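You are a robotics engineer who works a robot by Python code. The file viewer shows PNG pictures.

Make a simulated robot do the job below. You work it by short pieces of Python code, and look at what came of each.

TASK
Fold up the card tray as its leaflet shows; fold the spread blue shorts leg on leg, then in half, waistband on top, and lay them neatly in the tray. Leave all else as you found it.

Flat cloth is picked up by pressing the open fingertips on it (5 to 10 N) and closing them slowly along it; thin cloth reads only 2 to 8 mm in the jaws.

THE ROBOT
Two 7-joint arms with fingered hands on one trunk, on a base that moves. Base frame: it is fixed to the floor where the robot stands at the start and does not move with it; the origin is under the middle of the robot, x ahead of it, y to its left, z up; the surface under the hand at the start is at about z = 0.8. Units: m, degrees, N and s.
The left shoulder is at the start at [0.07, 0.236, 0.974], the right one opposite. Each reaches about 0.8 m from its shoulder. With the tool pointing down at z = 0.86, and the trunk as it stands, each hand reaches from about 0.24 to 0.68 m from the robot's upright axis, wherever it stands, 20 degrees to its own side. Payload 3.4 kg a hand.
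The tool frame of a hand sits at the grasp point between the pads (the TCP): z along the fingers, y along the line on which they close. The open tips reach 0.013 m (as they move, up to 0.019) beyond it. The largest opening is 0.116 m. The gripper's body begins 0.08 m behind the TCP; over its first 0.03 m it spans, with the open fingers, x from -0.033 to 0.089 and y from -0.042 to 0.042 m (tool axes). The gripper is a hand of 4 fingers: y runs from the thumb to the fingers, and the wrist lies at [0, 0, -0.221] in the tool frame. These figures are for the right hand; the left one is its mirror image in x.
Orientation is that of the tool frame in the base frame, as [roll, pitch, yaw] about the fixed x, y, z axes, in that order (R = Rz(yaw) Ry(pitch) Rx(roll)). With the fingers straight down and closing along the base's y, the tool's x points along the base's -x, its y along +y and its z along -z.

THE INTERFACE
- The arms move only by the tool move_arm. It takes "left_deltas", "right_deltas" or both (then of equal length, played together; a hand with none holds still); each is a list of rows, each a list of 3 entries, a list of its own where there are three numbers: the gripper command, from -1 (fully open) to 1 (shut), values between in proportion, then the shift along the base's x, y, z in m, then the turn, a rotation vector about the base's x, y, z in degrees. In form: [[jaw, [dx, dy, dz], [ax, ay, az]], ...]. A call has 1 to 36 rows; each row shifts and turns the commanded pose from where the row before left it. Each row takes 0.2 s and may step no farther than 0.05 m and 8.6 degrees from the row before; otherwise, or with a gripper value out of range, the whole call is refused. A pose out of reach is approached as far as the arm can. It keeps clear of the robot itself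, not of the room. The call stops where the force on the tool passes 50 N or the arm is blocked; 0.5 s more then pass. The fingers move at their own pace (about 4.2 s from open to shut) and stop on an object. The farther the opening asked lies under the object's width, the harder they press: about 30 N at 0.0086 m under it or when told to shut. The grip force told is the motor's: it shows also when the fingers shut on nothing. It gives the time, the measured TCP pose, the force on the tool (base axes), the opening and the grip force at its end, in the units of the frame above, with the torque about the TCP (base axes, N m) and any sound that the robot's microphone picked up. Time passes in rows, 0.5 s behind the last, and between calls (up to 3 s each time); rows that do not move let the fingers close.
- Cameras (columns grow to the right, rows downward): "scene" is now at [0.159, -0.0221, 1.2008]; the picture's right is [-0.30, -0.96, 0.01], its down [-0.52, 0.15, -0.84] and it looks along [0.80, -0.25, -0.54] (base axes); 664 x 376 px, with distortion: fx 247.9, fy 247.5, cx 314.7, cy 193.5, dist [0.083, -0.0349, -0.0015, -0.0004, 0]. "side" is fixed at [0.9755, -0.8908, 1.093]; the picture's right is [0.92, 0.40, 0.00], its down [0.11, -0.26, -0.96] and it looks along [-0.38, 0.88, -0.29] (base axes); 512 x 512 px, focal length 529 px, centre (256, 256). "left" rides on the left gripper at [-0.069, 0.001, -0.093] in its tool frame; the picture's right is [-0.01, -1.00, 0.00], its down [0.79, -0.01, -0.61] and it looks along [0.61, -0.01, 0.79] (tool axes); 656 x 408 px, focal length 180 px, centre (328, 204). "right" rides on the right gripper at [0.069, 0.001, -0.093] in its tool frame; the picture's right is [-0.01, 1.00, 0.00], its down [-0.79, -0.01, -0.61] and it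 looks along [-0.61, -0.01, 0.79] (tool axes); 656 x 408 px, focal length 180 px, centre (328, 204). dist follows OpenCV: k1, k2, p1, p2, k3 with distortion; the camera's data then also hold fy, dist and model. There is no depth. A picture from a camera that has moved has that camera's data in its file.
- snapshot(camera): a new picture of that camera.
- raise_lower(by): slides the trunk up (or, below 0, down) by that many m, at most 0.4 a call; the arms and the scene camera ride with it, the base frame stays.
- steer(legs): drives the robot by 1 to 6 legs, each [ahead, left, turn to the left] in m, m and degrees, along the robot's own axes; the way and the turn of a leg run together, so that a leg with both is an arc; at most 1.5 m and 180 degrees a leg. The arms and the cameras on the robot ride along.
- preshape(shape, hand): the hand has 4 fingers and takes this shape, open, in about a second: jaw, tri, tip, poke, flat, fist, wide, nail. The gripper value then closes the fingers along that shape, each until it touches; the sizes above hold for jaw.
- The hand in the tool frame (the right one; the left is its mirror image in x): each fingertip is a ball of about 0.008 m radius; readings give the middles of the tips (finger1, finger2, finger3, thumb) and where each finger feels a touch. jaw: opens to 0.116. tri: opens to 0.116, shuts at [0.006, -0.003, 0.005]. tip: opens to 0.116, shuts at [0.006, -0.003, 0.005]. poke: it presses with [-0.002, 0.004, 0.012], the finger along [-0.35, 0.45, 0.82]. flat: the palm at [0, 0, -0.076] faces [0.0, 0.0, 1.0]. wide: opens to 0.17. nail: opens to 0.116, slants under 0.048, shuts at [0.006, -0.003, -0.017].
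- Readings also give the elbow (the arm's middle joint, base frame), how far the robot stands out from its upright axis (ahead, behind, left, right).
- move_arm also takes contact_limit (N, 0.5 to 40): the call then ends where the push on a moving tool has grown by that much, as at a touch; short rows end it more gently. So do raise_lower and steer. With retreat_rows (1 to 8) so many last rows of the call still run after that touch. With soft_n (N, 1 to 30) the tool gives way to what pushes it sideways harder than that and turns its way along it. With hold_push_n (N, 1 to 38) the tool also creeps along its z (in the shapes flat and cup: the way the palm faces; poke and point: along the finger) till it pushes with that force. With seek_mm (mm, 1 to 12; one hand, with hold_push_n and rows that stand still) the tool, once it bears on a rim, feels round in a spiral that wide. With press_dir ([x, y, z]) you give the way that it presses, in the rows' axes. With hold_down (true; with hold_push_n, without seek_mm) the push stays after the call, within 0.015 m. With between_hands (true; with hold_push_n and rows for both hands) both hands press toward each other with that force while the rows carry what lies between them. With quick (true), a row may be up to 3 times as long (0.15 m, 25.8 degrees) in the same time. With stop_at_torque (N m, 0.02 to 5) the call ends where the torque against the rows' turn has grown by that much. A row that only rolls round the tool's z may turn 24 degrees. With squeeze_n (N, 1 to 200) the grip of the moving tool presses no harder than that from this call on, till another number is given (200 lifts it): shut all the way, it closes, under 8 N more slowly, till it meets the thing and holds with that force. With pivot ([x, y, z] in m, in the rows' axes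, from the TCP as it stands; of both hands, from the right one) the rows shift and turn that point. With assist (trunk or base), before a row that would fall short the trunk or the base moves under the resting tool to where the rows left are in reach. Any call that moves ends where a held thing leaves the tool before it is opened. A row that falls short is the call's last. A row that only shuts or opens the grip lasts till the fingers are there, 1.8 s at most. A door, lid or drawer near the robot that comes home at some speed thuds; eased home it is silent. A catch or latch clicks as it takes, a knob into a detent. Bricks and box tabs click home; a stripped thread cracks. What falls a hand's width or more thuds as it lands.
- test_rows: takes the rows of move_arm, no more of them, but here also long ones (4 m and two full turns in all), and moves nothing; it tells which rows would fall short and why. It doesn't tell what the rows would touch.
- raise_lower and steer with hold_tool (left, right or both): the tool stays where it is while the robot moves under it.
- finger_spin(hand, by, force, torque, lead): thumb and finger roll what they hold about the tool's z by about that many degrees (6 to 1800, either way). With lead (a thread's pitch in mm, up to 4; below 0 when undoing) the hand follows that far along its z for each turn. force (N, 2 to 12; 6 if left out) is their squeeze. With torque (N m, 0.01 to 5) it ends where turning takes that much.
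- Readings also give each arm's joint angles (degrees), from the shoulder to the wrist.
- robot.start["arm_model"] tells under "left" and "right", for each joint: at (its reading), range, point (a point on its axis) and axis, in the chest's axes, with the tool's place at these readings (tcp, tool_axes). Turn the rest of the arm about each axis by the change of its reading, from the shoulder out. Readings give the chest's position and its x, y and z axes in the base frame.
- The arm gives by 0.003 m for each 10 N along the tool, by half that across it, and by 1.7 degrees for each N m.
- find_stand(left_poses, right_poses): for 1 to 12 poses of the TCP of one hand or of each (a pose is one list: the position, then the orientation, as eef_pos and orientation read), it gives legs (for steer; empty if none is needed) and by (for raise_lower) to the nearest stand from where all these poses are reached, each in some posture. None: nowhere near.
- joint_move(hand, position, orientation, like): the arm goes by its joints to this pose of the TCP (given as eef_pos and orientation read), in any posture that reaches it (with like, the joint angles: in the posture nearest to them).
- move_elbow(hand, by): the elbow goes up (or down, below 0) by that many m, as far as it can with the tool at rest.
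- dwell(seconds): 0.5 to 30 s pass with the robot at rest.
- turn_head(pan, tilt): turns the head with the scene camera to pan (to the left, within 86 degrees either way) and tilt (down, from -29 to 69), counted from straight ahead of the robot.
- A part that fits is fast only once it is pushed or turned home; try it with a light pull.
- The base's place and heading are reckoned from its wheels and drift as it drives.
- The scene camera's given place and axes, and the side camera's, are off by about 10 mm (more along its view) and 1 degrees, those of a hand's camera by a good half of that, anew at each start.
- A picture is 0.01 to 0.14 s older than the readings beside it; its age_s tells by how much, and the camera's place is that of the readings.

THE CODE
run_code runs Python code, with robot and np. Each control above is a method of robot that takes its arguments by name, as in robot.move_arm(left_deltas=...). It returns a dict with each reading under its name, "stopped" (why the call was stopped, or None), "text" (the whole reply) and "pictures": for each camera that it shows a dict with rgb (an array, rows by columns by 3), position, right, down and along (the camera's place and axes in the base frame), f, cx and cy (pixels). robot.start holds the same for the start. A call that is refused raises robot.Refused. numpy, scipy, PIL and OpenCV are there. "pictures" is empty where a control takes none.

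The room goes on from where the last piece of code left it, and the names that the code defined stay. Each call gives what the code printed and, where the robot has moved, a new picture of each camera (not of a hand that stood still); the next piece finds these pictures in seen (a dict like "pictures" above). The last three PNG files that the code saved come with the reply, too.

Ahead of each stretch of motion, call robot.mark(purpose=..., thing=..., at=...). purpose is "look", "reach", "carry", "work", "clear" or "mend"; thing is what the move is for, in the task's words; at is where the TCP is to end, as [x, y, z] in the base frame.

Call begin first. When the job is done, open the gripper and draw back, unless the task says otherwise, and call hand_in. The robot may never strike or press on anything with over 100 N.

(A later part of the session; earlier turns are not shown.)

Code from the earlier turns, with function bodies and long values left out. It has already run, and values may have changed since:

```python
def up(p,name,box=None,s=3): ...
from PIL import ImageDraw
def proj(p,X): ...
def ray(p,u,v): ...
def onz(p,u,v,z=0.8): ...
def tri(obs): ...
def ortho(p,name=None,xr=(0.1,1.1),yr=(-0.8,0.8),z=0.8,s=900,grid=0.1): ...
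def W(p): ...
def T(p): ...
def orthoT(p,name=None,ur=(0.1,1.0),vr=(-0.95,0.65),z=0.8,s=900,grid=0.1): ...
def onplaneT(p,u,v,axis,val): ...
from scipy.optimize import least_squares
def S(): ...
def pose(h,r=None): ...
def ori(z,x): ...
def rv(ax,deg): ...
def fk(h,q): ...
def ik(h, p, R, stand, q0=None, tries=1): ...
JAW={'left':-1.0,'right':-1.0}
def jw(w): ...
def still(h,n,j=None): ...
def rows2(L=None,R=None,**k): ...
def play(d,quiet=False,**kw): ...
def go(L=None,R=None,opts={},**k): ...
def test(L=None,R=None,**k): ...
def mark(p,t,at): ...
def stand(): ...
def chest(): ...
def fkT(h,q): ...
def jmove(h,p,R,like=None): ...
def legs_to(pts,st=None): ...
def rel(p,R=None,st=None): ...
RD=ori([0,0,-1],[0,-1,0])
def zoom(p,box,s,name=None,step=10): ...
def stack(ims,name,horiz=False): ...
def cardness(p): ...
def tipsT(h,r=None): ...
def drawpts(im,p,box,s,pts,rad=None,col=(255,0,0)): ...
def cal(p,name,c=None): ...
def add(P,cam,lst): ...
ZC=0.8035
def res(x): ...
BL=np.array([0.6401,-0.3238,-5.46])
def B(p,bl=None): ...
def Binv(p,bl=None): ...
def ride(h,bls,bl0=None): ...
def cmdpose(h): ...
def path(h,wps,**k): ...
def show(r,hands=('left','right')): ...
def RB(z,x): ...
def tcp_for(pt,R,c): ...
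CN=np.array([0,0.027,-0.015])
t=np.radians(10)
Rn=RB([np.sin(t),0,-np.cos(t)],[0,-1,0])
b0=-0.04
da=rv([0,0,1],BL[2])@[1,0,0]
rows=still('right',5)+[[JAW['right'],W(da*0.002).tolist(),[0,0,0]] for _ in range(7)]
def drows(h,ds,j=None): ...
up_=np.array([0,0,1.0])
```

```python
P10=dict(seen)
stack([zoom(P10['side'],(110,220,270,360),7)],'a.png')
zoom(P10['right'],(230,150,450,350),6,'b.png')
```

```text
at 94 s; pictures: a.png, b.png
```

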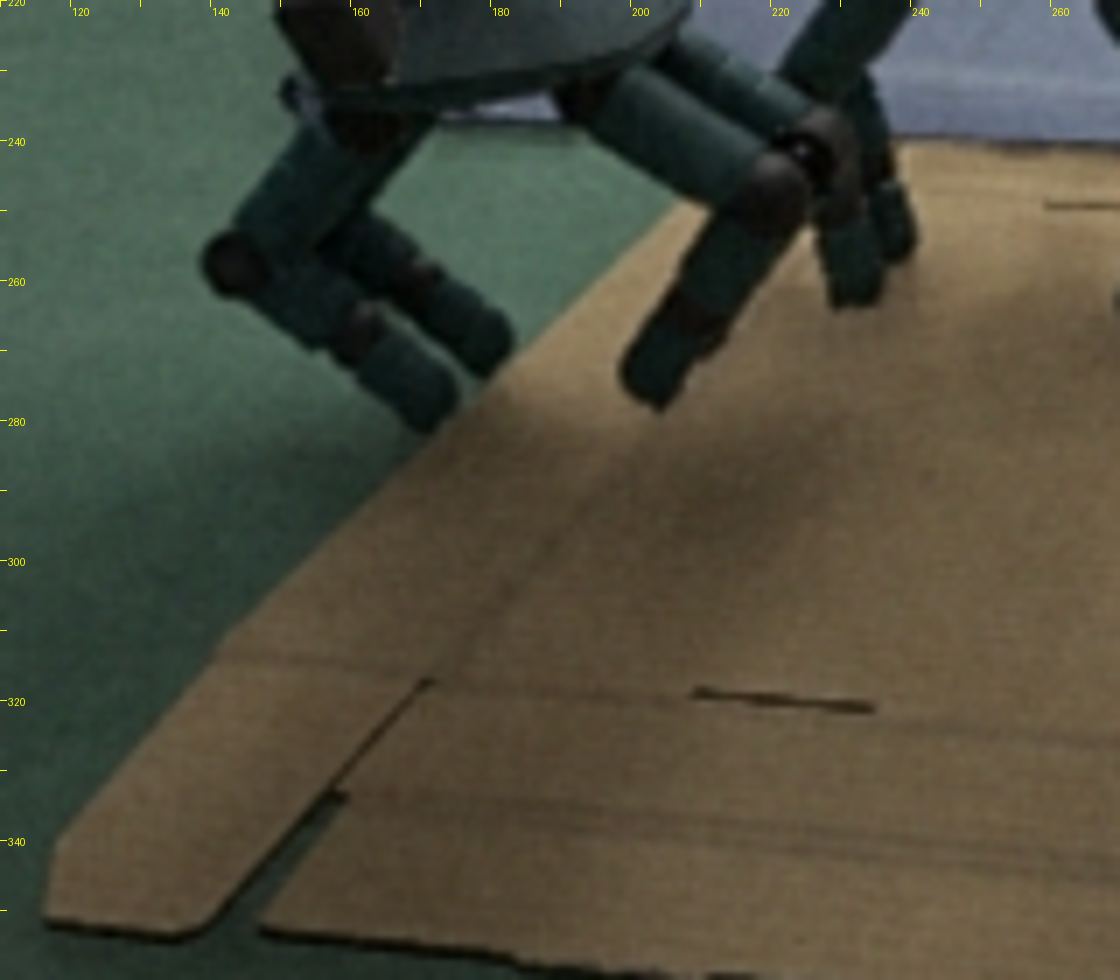

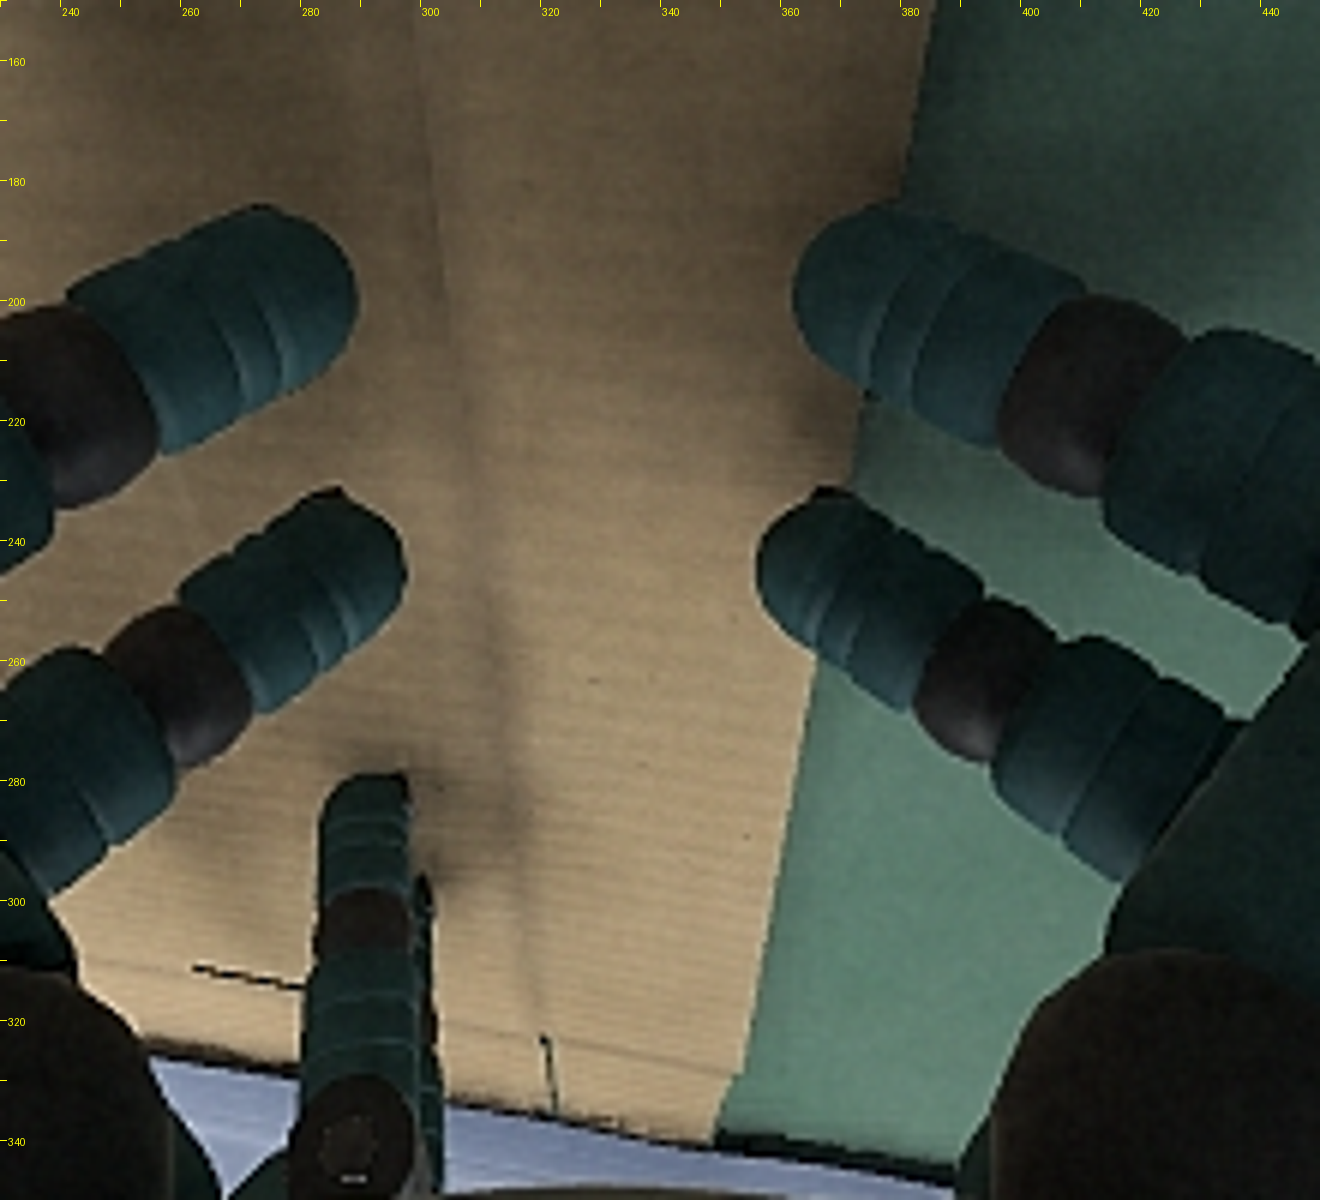

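```python
from scipy.ndimage import gaussian_filter,map_coordinates
from scipy.optimize import minimize
A_,HW,BE,BW=0.146,0.0477,0.1748,0.178
H1,H2,H3=0.048,0.0065,0.0457
ZH=0.802
ANG=dict(n=0,f=0,nl=0,nr=0,fl=0,fr=0,l1=0,l2=0,l3=0,r1=0,r2=0,r3=0)
def panels(bl=None,ang=None,off=0.0015):
    g=dict(ANG);g.update(ang or {});P={}
    z=ZH+off
    P['base']=np.array([[-A_,-BW,z],[A_,-BW,z],[A_,BW,z],[-A_,BW,z]])
    for sa in(-1,1):
        for sb in(-1,1):
            P['slot%d%d'%(sa,sb)]=np.array([[sa*.0599,sb*.169,z],[sa*.0966,sb*.169,z],[sa*.0966,sb*.1735,z],[sa*.0599,sb*.1735,z]])
    for sa,k in((-1,'n'),(1,'f')):
        t=np.radians(g[k]);d=np.array([sa*np.cos(t),0,np.sin(t)]);m=np.array([-sa*np.sin(t),0,np.cos(t)]);o=np.array([sa*A_,0,ZH]);eb=np.array([0,1.,0])
        P[k]=np.array([o-eb*BE,o+eb*BE,o+eb*BE+d*HW,o-eb*BE+d*HW])+m*off
        for sb,e in((1,'l'),(-1,'r')):
            s=np.radians(g[k+e]);x=sb*eb*np.cos(s)+m*np.sin(s);mm=m*np.cos(s)-sb*eb*np.sin(s)
            P[k+e]=np.array([o+sb*eb*BE+x*l+d*w for l,w in[(0,.003),(.105,.004),(.109,.0076),(.109,.0305),(.084,.0405),(0,.0462)]])+mm*off
    for sb,e in((1,'l'),(-1,'r')):
        o=np.array([0,sb*BW,ZH]);t=0
        for i,(h,w0,w1) in enumerate([(H1,.147,.148),(H2,.144,.1435),(H3,.1435,.1404)]):
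            t+=np.radians(g[e+str(i+1)]);d=np.array([0,sb*np.cos(t),np.sin(t)]);m=np.array([0,-sb*np.sin(t),np.cos(t)]);ea=np.array([1.,0,0])
            P[e+str(i+1)]=np.array([o-ea*w0,o+ea*w0,o+d*h+ea*w1,o+d*h-ea*w1])+m*off;o=o+d*h
    return {k:B(v,bl) for k,v in P.items()}
def overlay(P,cam,box=None,s=3,name=None,bl=None,ang=None,only=None):
    p=cal(P[cam],cam);box=box or (0,0,p['rgb'].shape[1],p['rgb'].shape[0]);im=zoom(p,box,s,step=10 if s>3.5 else 20);d=ImageDraw.Draw(im,'RGBA')
    for k,v in panels(bl,ang).items():
        if only and k not in only: continue
        for i in range(len(v)):
            pts=np.linspace(v[i],v[(i+1)%len(v)],12);uv=(proj(p,W(pts))-box[:2])*s
            for a,b in zip(uv[:-1],uv[1:]):
                if not np.isnan([a,b]).any() and np.abs([a,b]).max()<5000: d.line([tuple(a),tuple(b)],fill=(0,255,255,150))
    if name: im.save(name)
    return im
def fitpts(obs,free=(),bl=None,pose_free=True):
    # obs: (P,cam,panel,index or (i,j,t) ,x,y); for an edge give (i,j,None): distance to that line
    bl=np.array(BL if bl is None else bl,float);n=3 if pose_free else 0
    def un(x): return (x[:3] if n else bl),dict(zip(free,x[n:]))
    def f(x):
        b,g=un(x);Q=panels(b,g);o=[]
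        for P,cam,k,i,u,v in obs:
            p=cal(P[cam],cam)
            if isinstance(i,tuple) and i[2] is None:
                rr=T(ray(p,u,v));c=T(p['position']);nn=np.cross(Q[k][i[0]]-c,Q[k][i[1]]-c);o.append(nn@rr/np.linalg.norm(nn)*p['f'])
            else:
                X=Q[k][i] if not isinstance(i,tuple) else Q[k][i[0]]*(1-i[2])+Q[k][i[1]]*i[2]
                o+=list(proj(p,W(X))-[u,v])
        if n:o+=list((x[:3]-bl)*[10,10,.05])
        return np.array(o)
    s=least_squares(f,np.r_[bl[:n],[ANG[k] for k in free]],x_scale=np.r_[[.01,.01,1][:n],np.ones(len(free))*5]);b,g=un(s.x)
    print('fit',np.round(b,4),{k:round(float(v),1) for k,v in g.items()},'res',np.round(s.fun[:len(s.fun)-n],1));return b,g
def fitslots(P,cams,bl=None,rng=(0.012,0.012,2.5),ang=None):
    # finds the pose by the dark slots
    bl=np.array(BL if bl is None else bl,float);ims={}
    for c in cams:
        g=np.log(P[c]['rgb'][...,0].astype(np.float32)+8);ims[c]=(cal(P[c],c),np.clip(gaussian_filter(g,4)-gaussian_filter(g,0.7),-.1,.5))
    pts=np.array([[sa*a,sb*.1712,ZC] for sa in(-1,1) for sb in(-1,1) for a in np.linspace(.061,.0955,10)])
    neg=np.array([[sa*a,sb*.1712,ZC] for sa in(-1,1) for sb in(-1,1) for a in(.052,.056,.1005,.1045)])
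    def sc(b):
        t=0
        for c,(p,im) in ims.items():
            for q,w in((pts,1),(neg,-1.2)):
                uv=np.nan_to_num(proj(p,W(B(q,b))),nan=-9)-0.5;t+=w*map_coordinates(im,[uv[:,1],uv[:,0]],order=1,cval=0).sum()
        return -t
    G=[bl+np.array([i,j,k])*rng for i in np.linspace(-1,1,7) for j in np.linspace(-1,1,11) for k in np.linspace(-1,1,7)]
    v=[sc(g) for g in G];best=None
    for i in np.argsort(v)[:4]:
        s=minimize(lambda x:sc(G[i]+x*[.002,.002,.4]),np.zeros(3),method='Nelder-Mead',options=dict(initial_simplex=np.r_[np.zeros((1,3)),np.eye(3)],xatol=.02,fatol=.001))
        if best is None or s.fun<best[0]:best=(s.fun,G[i]+s.x*[.002,.002,.4])
    print('slots fit',np.round(best[1],4),round(best[0],1));return best[1]
P10['left']=robot.snapshot(camera='left')['pictures']['left']
BL=fitslots(P10,['left','right','side','scene'])
stack([overlay(P10,'right',s=2),overlay(P10,'side',(100,220,450,400),3.7)],'a.png')
```

```text
slots fit [ 0.6427 -0.3216 -5.1352] -22.5
at 94 s; pictures: a.png
```

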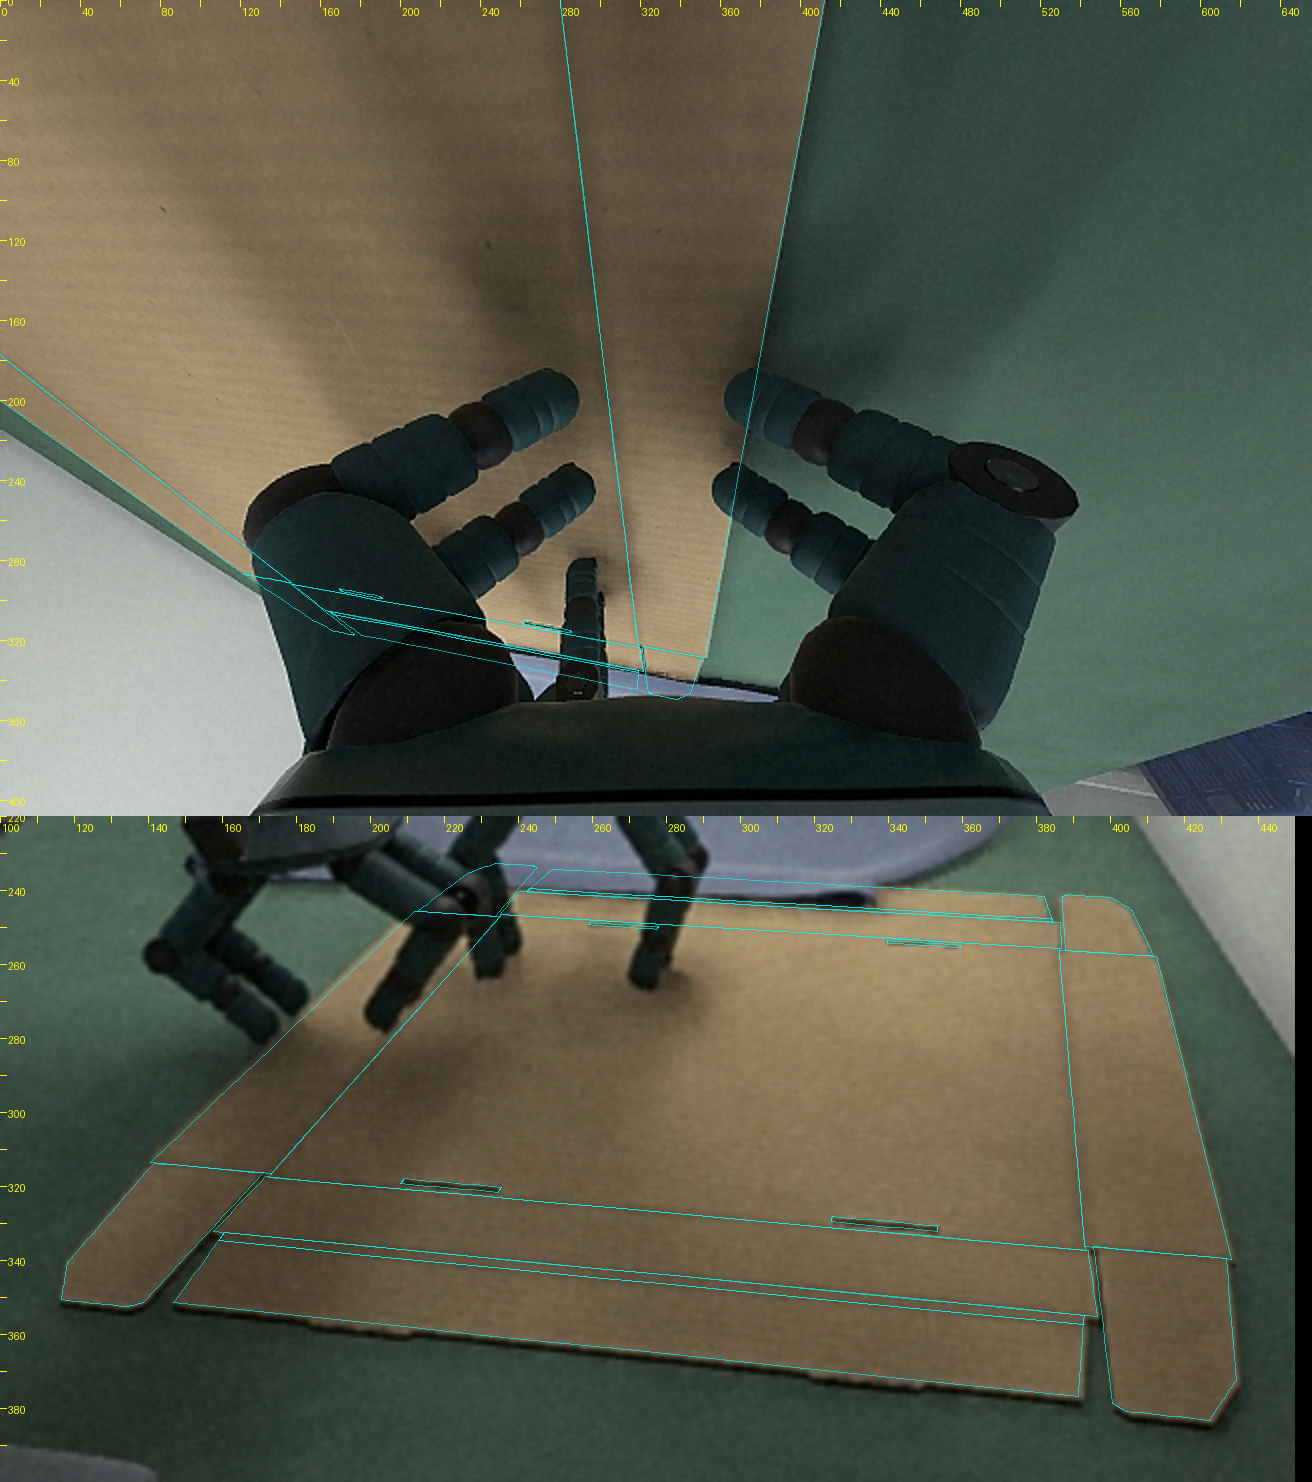

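```python
Rb=rv([0,0,1],BL[2])@RD;da=rv([0,0,1],BL[2])@[1,0,0]
t=np.radians(26);Rn=RB([np.sin(t),0,-np.cos(t)],[0,-1,0])
pl=pose('left')[0]
mark('mend','card tray',tcp_for(B([-0.203,b0,0.809]),Rn,CN))
L_=[(pl+[0,0,0.008],Rb,-1),(B([-0.067,0.062,0.826]),Rb),(B([-0.067,0.062,0.817]),Rb)]
R_=[(tcp_for(B([-0.204,b0,0.818]),Rn,CN),Rn),(tcp_for(B([-0.204,b0,0.811]),Rn,CN),Rn)]
r=go(L=L_,R=R_,vmax=0.01,n=8)
r=play({'left_deltas':still('left',6)},hold_push_n=22,hold_down=True)
r=play({'right_deltas':still('right',7)},hold_push_n=4,press_dir=[0,0,-1])
print(Binv(tipsT('right')))
```

```text
t 96.4 stopped: None
  left p [ 0.5805 -0.2539  0.8157] B [-0.068   0.0619] z [-0.    0.01 -1.  ] x [-0.1  -1.   -0.01] F [ 0.6 -0.2  0.6] w 0.1156 g 0.0 q [88, 13, -113, 59, -80, 68, 39] el [ 0.34 -0.08  1.15]
  right p [ 0.4667 -0.3463  0.8094] B [-0.173  -0.0403] z [ 0.44 -0.05 -0.9 ] x [-0.1 -1.   0. ] F [-0.  -0.8  0.1] w 0.0442 g 0.0 q [93, 7, -122, 102, -123, 67, 115] el [ 0.35 -0.59  1.18]
t 98.1 stopped: None
  left p [ 0.5815 -0.2541  0.8134] B [-0.067   0.0618] z [ 0.    0.01 -1.  ] x [-0.1  -1.   -0.01] F [ 0.4  1.8 22.6] w 0.1159 g 0.0 q [87, 12, -113, 57, -80, 68, 38] el [ 0.34 -0.08  1.15]
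   left_mean force : [0.32, 1.4, 16.56]
   left_still pressing with : 22
   left_touch : [[-0.0189, 0.0671, 0.0097], [0.0181, 0.0669, 0.0106], [0.0192, -0.066, 0.0096], [-0.0191, -0.0662, 0.0113]]
   right_mean force : [0.31, -0.4, 0.13]
t 100.0 stopped: None
  right p [ 0.465  -0.3463  0.8069] B [-0.1748 -0.0404] z [ 0.44 -0.05 -0.9 ] x [-0.1 -1.   0. ] F [-1.5 -0.5  5.2] w 0.0439 g 0.1 q [93, 7, -123, 101, -123, 66, 114] el [ 0.35 -0.59  1.17]
   left_mean force : [-0.59, 2.29, 22.33]
   left_still pressing with : 22
   left_touch : [[-0.0183, 0.066, 0.0108], [0.0183, 0.0671, 0.0102], [0.0187, -0.067, 0.0096], [-0.0182, -0.0662, 0.0095]]
   right_mean force : [-0.68, -1.27, 2.38]
   right_touch : [[0.0175, 0.0266, -0.0069], [-0.0198, 0.0254, -0.006], None, None]
[[-0.2052 -0.0593  0.8085]
 [-0.2053 -0.022   0.808 ]
 [-0.1571 -0.0217  0.8314]
 [-0.1563 -0.0593  0.8322]]
at 100 s; pictures: scene, right, left, side
```

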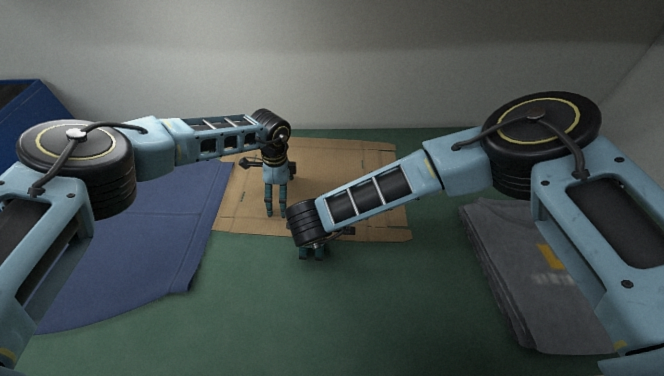

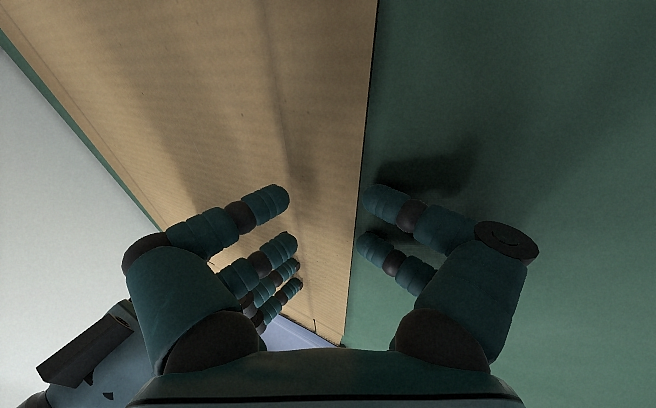

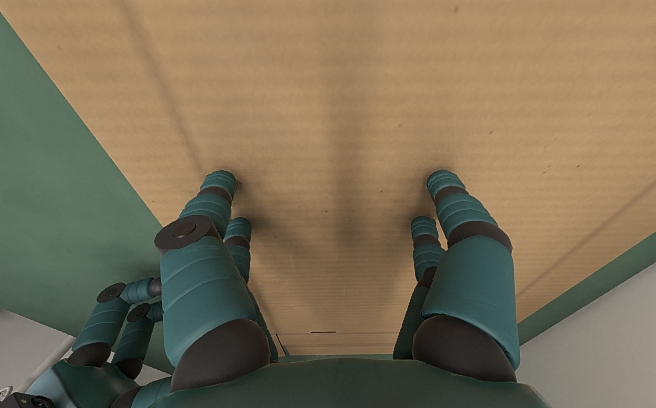

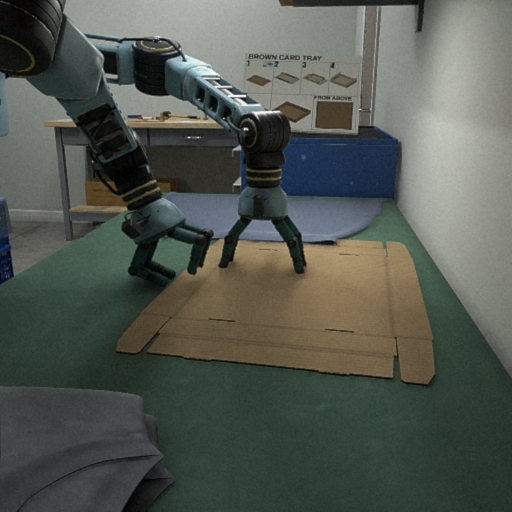

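```python
mark('work','card tray',tcp_for(B([-0.19,b0,0.812]),Rn,CN))
r=play({'right_deltas':drows('right',[da*0.002]*5+[da*0.001])})
print(Binv(tipsT('right')))
```

```text
t 101.3 stopped: None
  right p [ 0.4723 -0.3467  0.808 ] B [-0.1675 -0.0402] z [ 0.44 -0.04 -0.9 ] x [-0.09 -1.    0.  ] F [-9.4 -0.9  7.7] w 0.0445 g 0.1 q [93, 8, -122, 100, -122, 65, 112] el [ 0.35 -0.59  1.17]
   left_still pressing with : 22
   left_touch : [[-0.0194, 0.0661, 0.0109], [0.0185, 0.0663, 0.0097], [0.0187, -0.0661, 0.0099], [-0.0189, -0.0665, 0.0102]]
   right_touch : [[0.0175, 0.0274, -0.0065], [-0.019, 0.0272, -0.0056], None, None]
[[-0.1989 -0.0587  0.808 ]
 [-0.1998 -0.0209  0.8084]
 [-0.1498 -0.0214  0.8324]
 [-0.1488 -0.059   0.8332]]
at 101 s; pictures: scene, right, side
```

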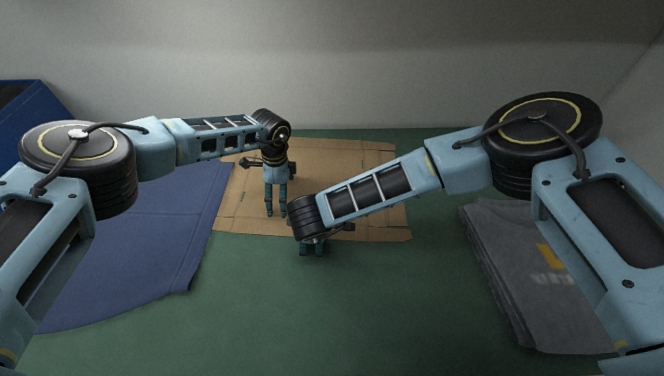

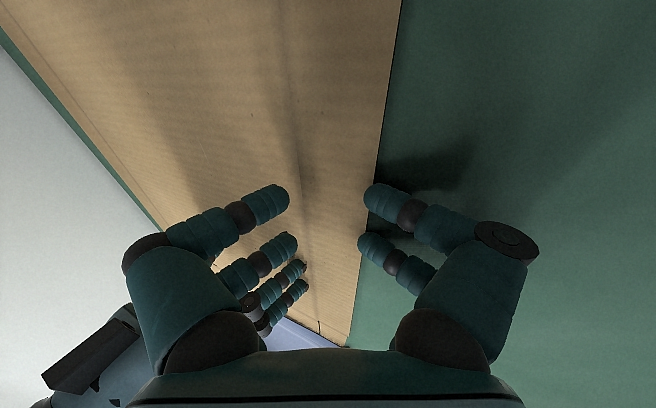

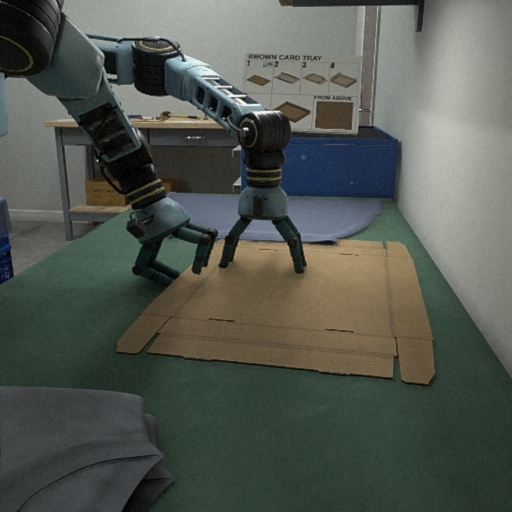

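```python
r=play({'right_deltas':drows('right',[up_*0.002+da*0.0004]*5)})
print(Binv(tipsT('right')))
```

```text
t 102.9 stopped: None
  right p [ 0.4745 -0.3472  0.8143] B [-0.1652 -0.0405] z [ 0.44 -0.05 -0.9 ] x [-0.09 -1.    0.01] F [-10.9   0.3  -2.9] w 0.0456 g 0.1 q [94, 8, -122, 100, -122, 66, 112] el [ 0.34 -0.6   1.18]
   left_still pressing with : 22
   left_touch : [[-0.0182, 0.0665, 0.0096], [0.0187, 0.0658, 0.0097], [0.0197, -0.0672, 0.0105], [-0.0192, -0.0658, 0.011]]
   right_touch : [[0.016, 0.028, -0.0051], [-0.0209, 0.029, -0.005], None, None]
[[-0.1966 -0.059   0.8143]
 [-0.197  -0.0207  0.8122]
 [-0.1475 -0.0216  0.8387]
 [-0.1465 -0.0592  0.8396]]
at 103 s; pictures: scene, right, side
```

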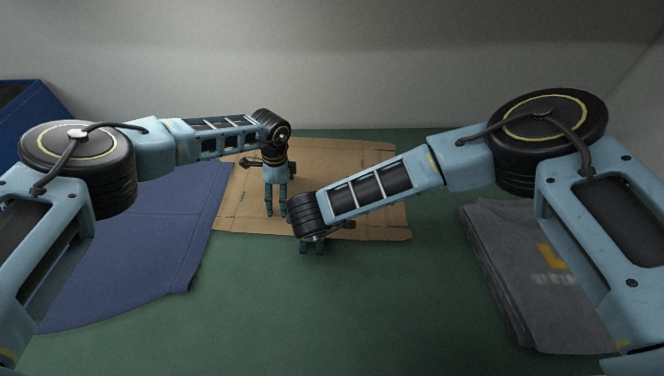

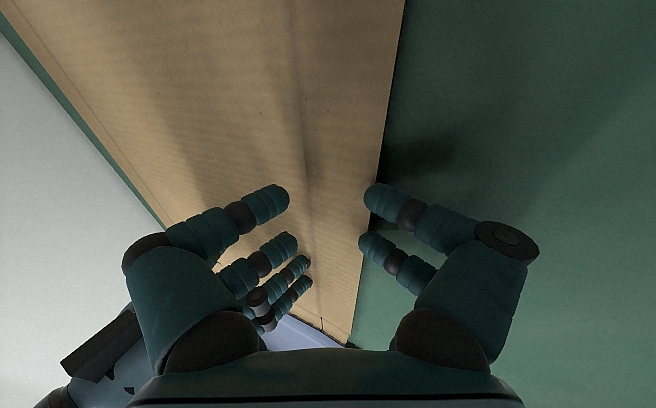

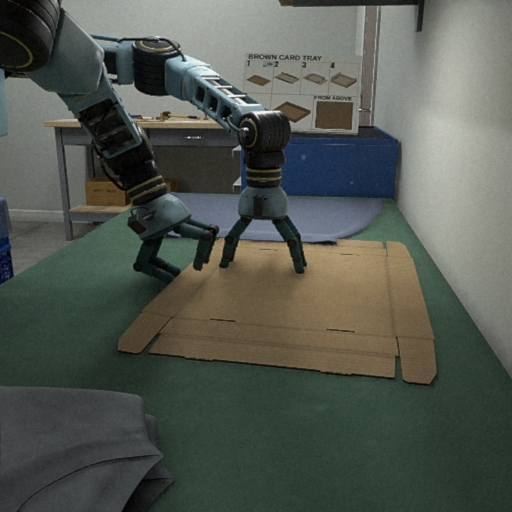

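```python
def arc(t0,t1,R,inw,step=4):
    n=int(np.ceil(abs(t1-t0)/step));ts=np.radians(np.linspace(t0,t1,n+1))
    return list(np.diff([-inw*R*np.cos(t)+up_*R*np.sin(t) for t in ts],axis=0))
r=play({'right_deltas':drows('right',arc(6,24,0.045,da))})
print(Binv(tipsT('right')))
if r.get('right_touch') and not r['stopped']:
    r=play({'right_deltas':drows('right',arc(24,42,0.045,da))})
    print(Binv(tipsT('right')))
```

```text
t 105.5 stopped: None
  right p [ 0.4832 -0.3477  0.8282] B [-0.1565 -0.0402] z [ 0.44 -0.05 -0.9 ] x [-0.1 -1.   0. ] F [-0.6 -0.8  0.1] w 0.0439 g 0.0 q [95, 9, -120, 101, -120, 66, 110] el [ 0.34 -0.6   1.18]
   left_still pressing with : 22
   left_touch : [[-0.0194, 0.0659, 0.0096], [0.0196, 0.0664, 0.0102], [0.0188, -0.0667, 0.0095], [-0.0189, -0.0656, 0.01]]
[[-0.188  -0.0589  0.8298]
 [-0.1864 -0.0207  0.8291]
 [-0.1389 -0.0214  0.8528]
 [-0.1381 -0.059   0.8536]]
at 105 s; pictures: scene, right, side
```

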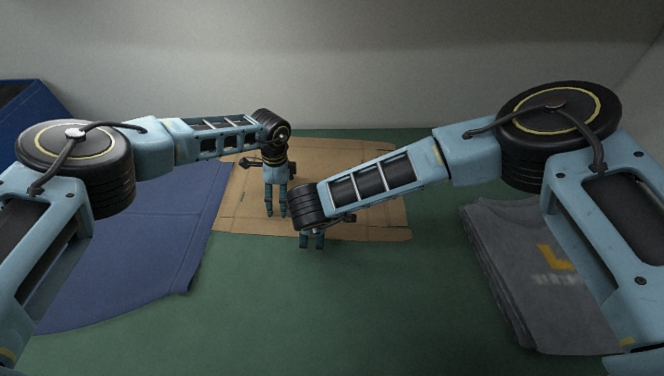

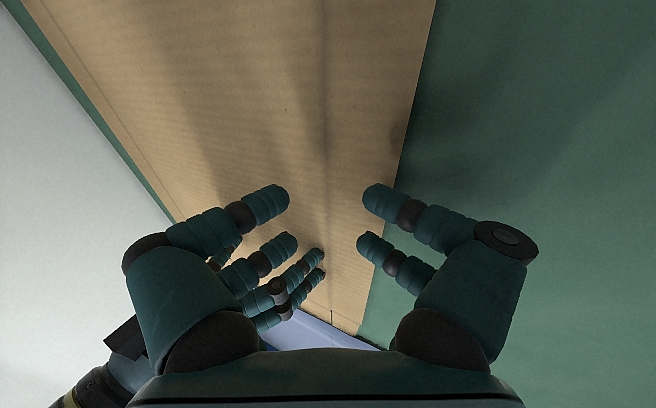

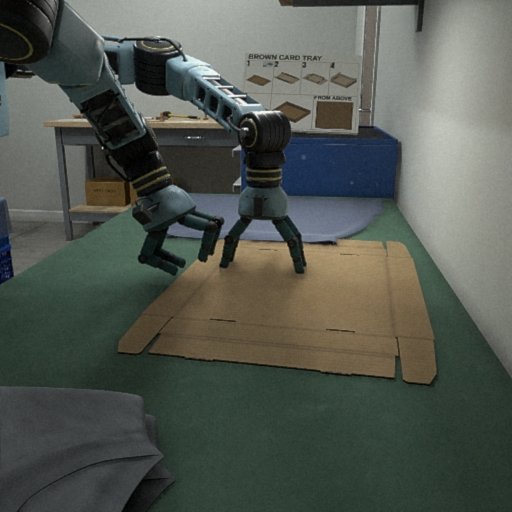

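```python
def allpics():
    P=dict(seen)
    for c in ('left','right','scene','side'):
        if c not in P or True: P[c]=robot.snapshot(camera=c)['pictures'][c]
    return P
P11=allpics()
BL=fitslots(P11,['left','right','side','scene'],rng=(0.005,0.005,1))
stack([overlay(P11,'right',(250,0,500,360),3),overlay(P11,'side',(100,230,270,370),5)],'a.png',True)
zoom(P11['side'],(105,290,225,370),10,'b.png')
overlay(P11,'left',s=2,name='c.png')
```

```text
slots fit [ 0.6459 -0.3228 -4.7415] -14.1
at 105 s; pictures: a.png, b.png, c.png
```

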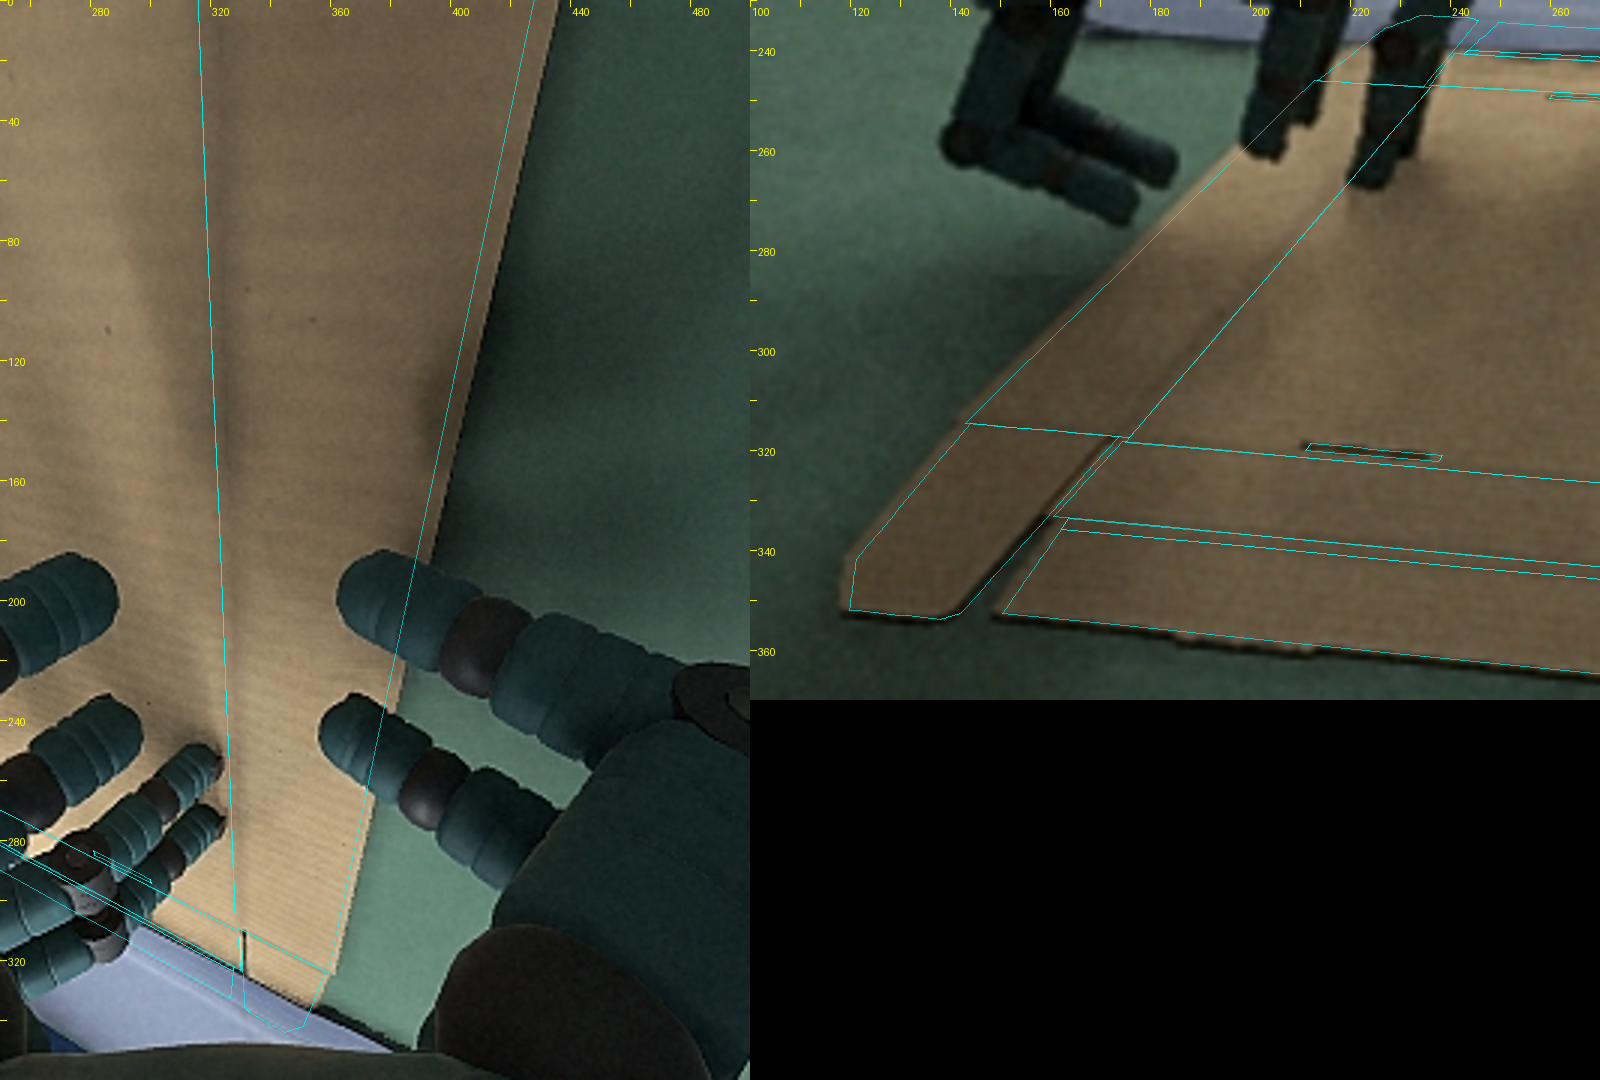

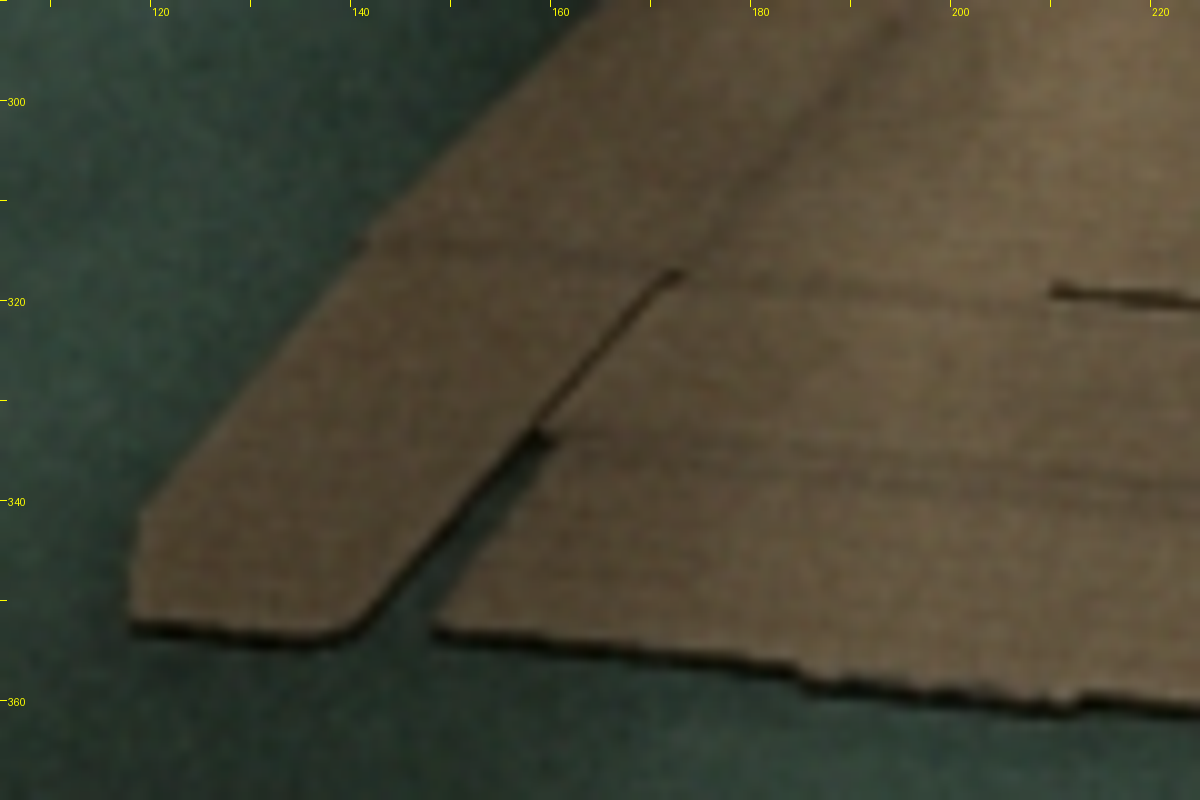

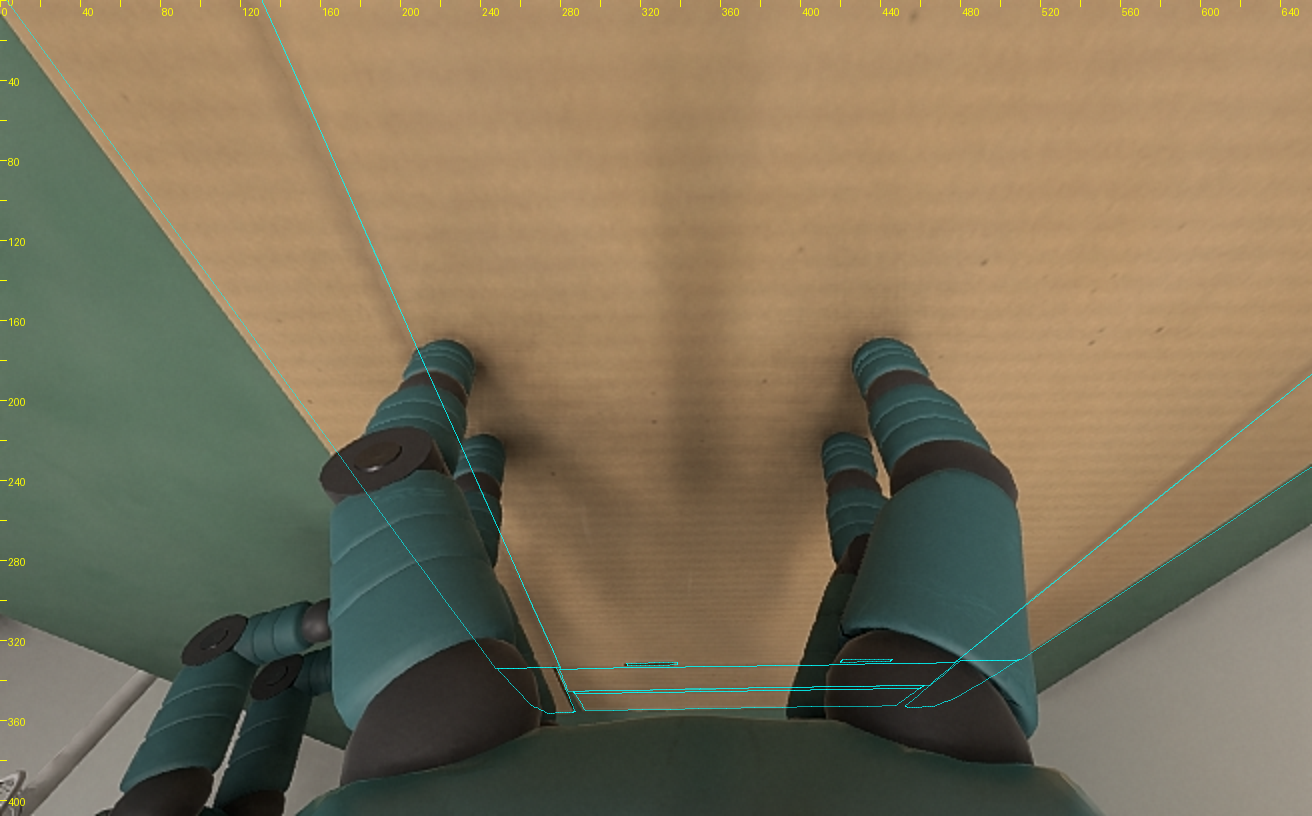

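```python
BL,_=fitpts([(P11,'side','slot-1-1',(1,2,.5),209.8,319),(P11,'side','r3',3,148.3,352.5),(P11,'side','nr',3,118,352),(P11,'right','n',(2,3,None),436,0),(P11,'right','n',(2,3,None),400.5,165),(P11,'right','n',2,361.5,324.5),(P11,'left','n',(2,3,None),1,9),(P11,'left','n',(2,3,None),163,226)])
Rb=rv([0,0,1],BL[2])@RD;da=rv([0,0,1],BL[2])@[1,0,0];db=rv([0,0,1],BL[2])@[0,1,0]
t=np.radians(26);Re=RB([0,np.sin(t),-np.cos(t)],[-1,0,0]);CE=np.array([-0.019,-0.027,-0.015])
pE=tcp_for(B([-0.165,-0.295,0.811]),Re,CE)
print(ik('right',pE,Re,stand()))
R_=[(B([-0.19,-0.12,0.85]),RB([.1,.1,-1],[-.5,-1,0])),(pE+[0,-0.003,0.02],Re),(pE,Re)]
test(R=R_)
```

```text
fit [ 0.6426 -0.3225 -4.6379] {} res [-0.3  0.3 -0.1  0.1 -0.4 -0.1 -0.5  1.3  0.4  1.2 -0.2  0.4]
(np.float64(0.0), array([  86.,   66., -115.,  104.,  -74.,   47.,  121.]), array([ 0.208, -0.822,  1.149]), array([ 0.43 , -0.668,  1.008]))
17 rows: every row is in reach
right fingertips at the last pose, as now bent (base frame): [[0.564, -0.405, 0.834], [0.601, -0.397, 0.834], [0.611, -0.444, 0.811], [0.574, -0.453, 0.809]]
at 105 s; pictures: scene, side
```

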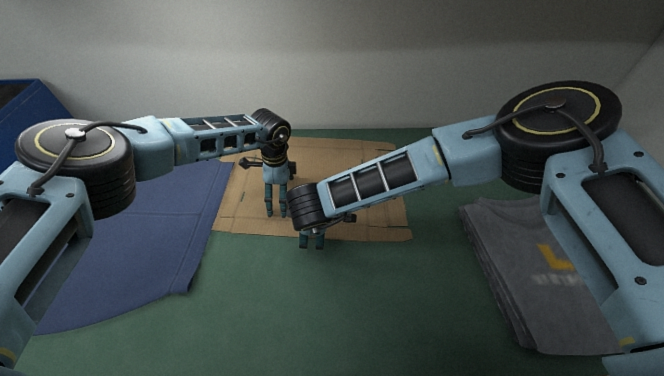

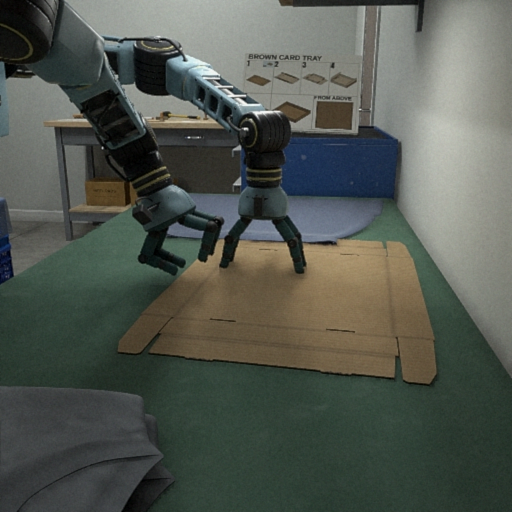

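```python
mark('reach','card tray',pE)
r=go(R=R_,blend=1)
r=play({'right_deltas':still('right',7)},hold_push_n=3,press_dir=[0,0,-1])
print(Binv(tipsT('right')))
P12=allpics();overlay(P12,'right',s=2,name='a.png')
```

```text
t 110.2 stopped: None
  right p [ 0.4376 -0.571   0.8096] B [-0.1842 -0.2643] z [ 0.04  0.44 -0.9 ] x [-1.    0.08 -0.01] F [ 0.7  0.3 -1.1] w 0.0439 g 0.0 q [86, 68, -114, 108, -77, 46, 123] el [ 0.2  -0.83  1.15]
   left_still pressing with : 22
   left_touch : [[-0.0185, 0.0656, 0.0112], [0.0195, 0.0652, 0.0096], [0.0188, -0.0656, 0.0098], [-0.019, -0.0662, 0.0111]]
t 112.3 stopped: None
  right p [ 0.4386 -0.5711  0.807 ] B [-0.1832 -0.2643] z [ 0.04  0.44 -0.9 ] x [-1.    0.07 -0.01] F [-0.3 -1.   3.7] w 0.0428 g 0.1 q [85, 68, -114, 107, -77, 45, 122] el [ 0.2  -0.83  1.15]
   left_mean force : [-0.25, 2.18, 21.43]
   left_still pressing with : 22
   left_touch : [[-0.0189, 0.0663, 0.0103], [0.0191, 0.0662, 0.0098], [0.0191, -0.0656, 0.0097], [-0.0182, -0.0662, 0.0113]]
   right_mean force : [0.25, -1.01, 1.87]
   right_touch : [None, None, [-0.0159, -0.0274, -0.0045], [0.0138, -0.0271, -0.006]]
[[-0.2024 -0.2465  0.8326]
 [-0.1642 -0.2467  0.8314]
 [-0.1643 -0.2944  0.8084]
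 [-0.2013 -0.2948  0.808 ]]
at 112 s; pictures: scene, right, side, a.png
```

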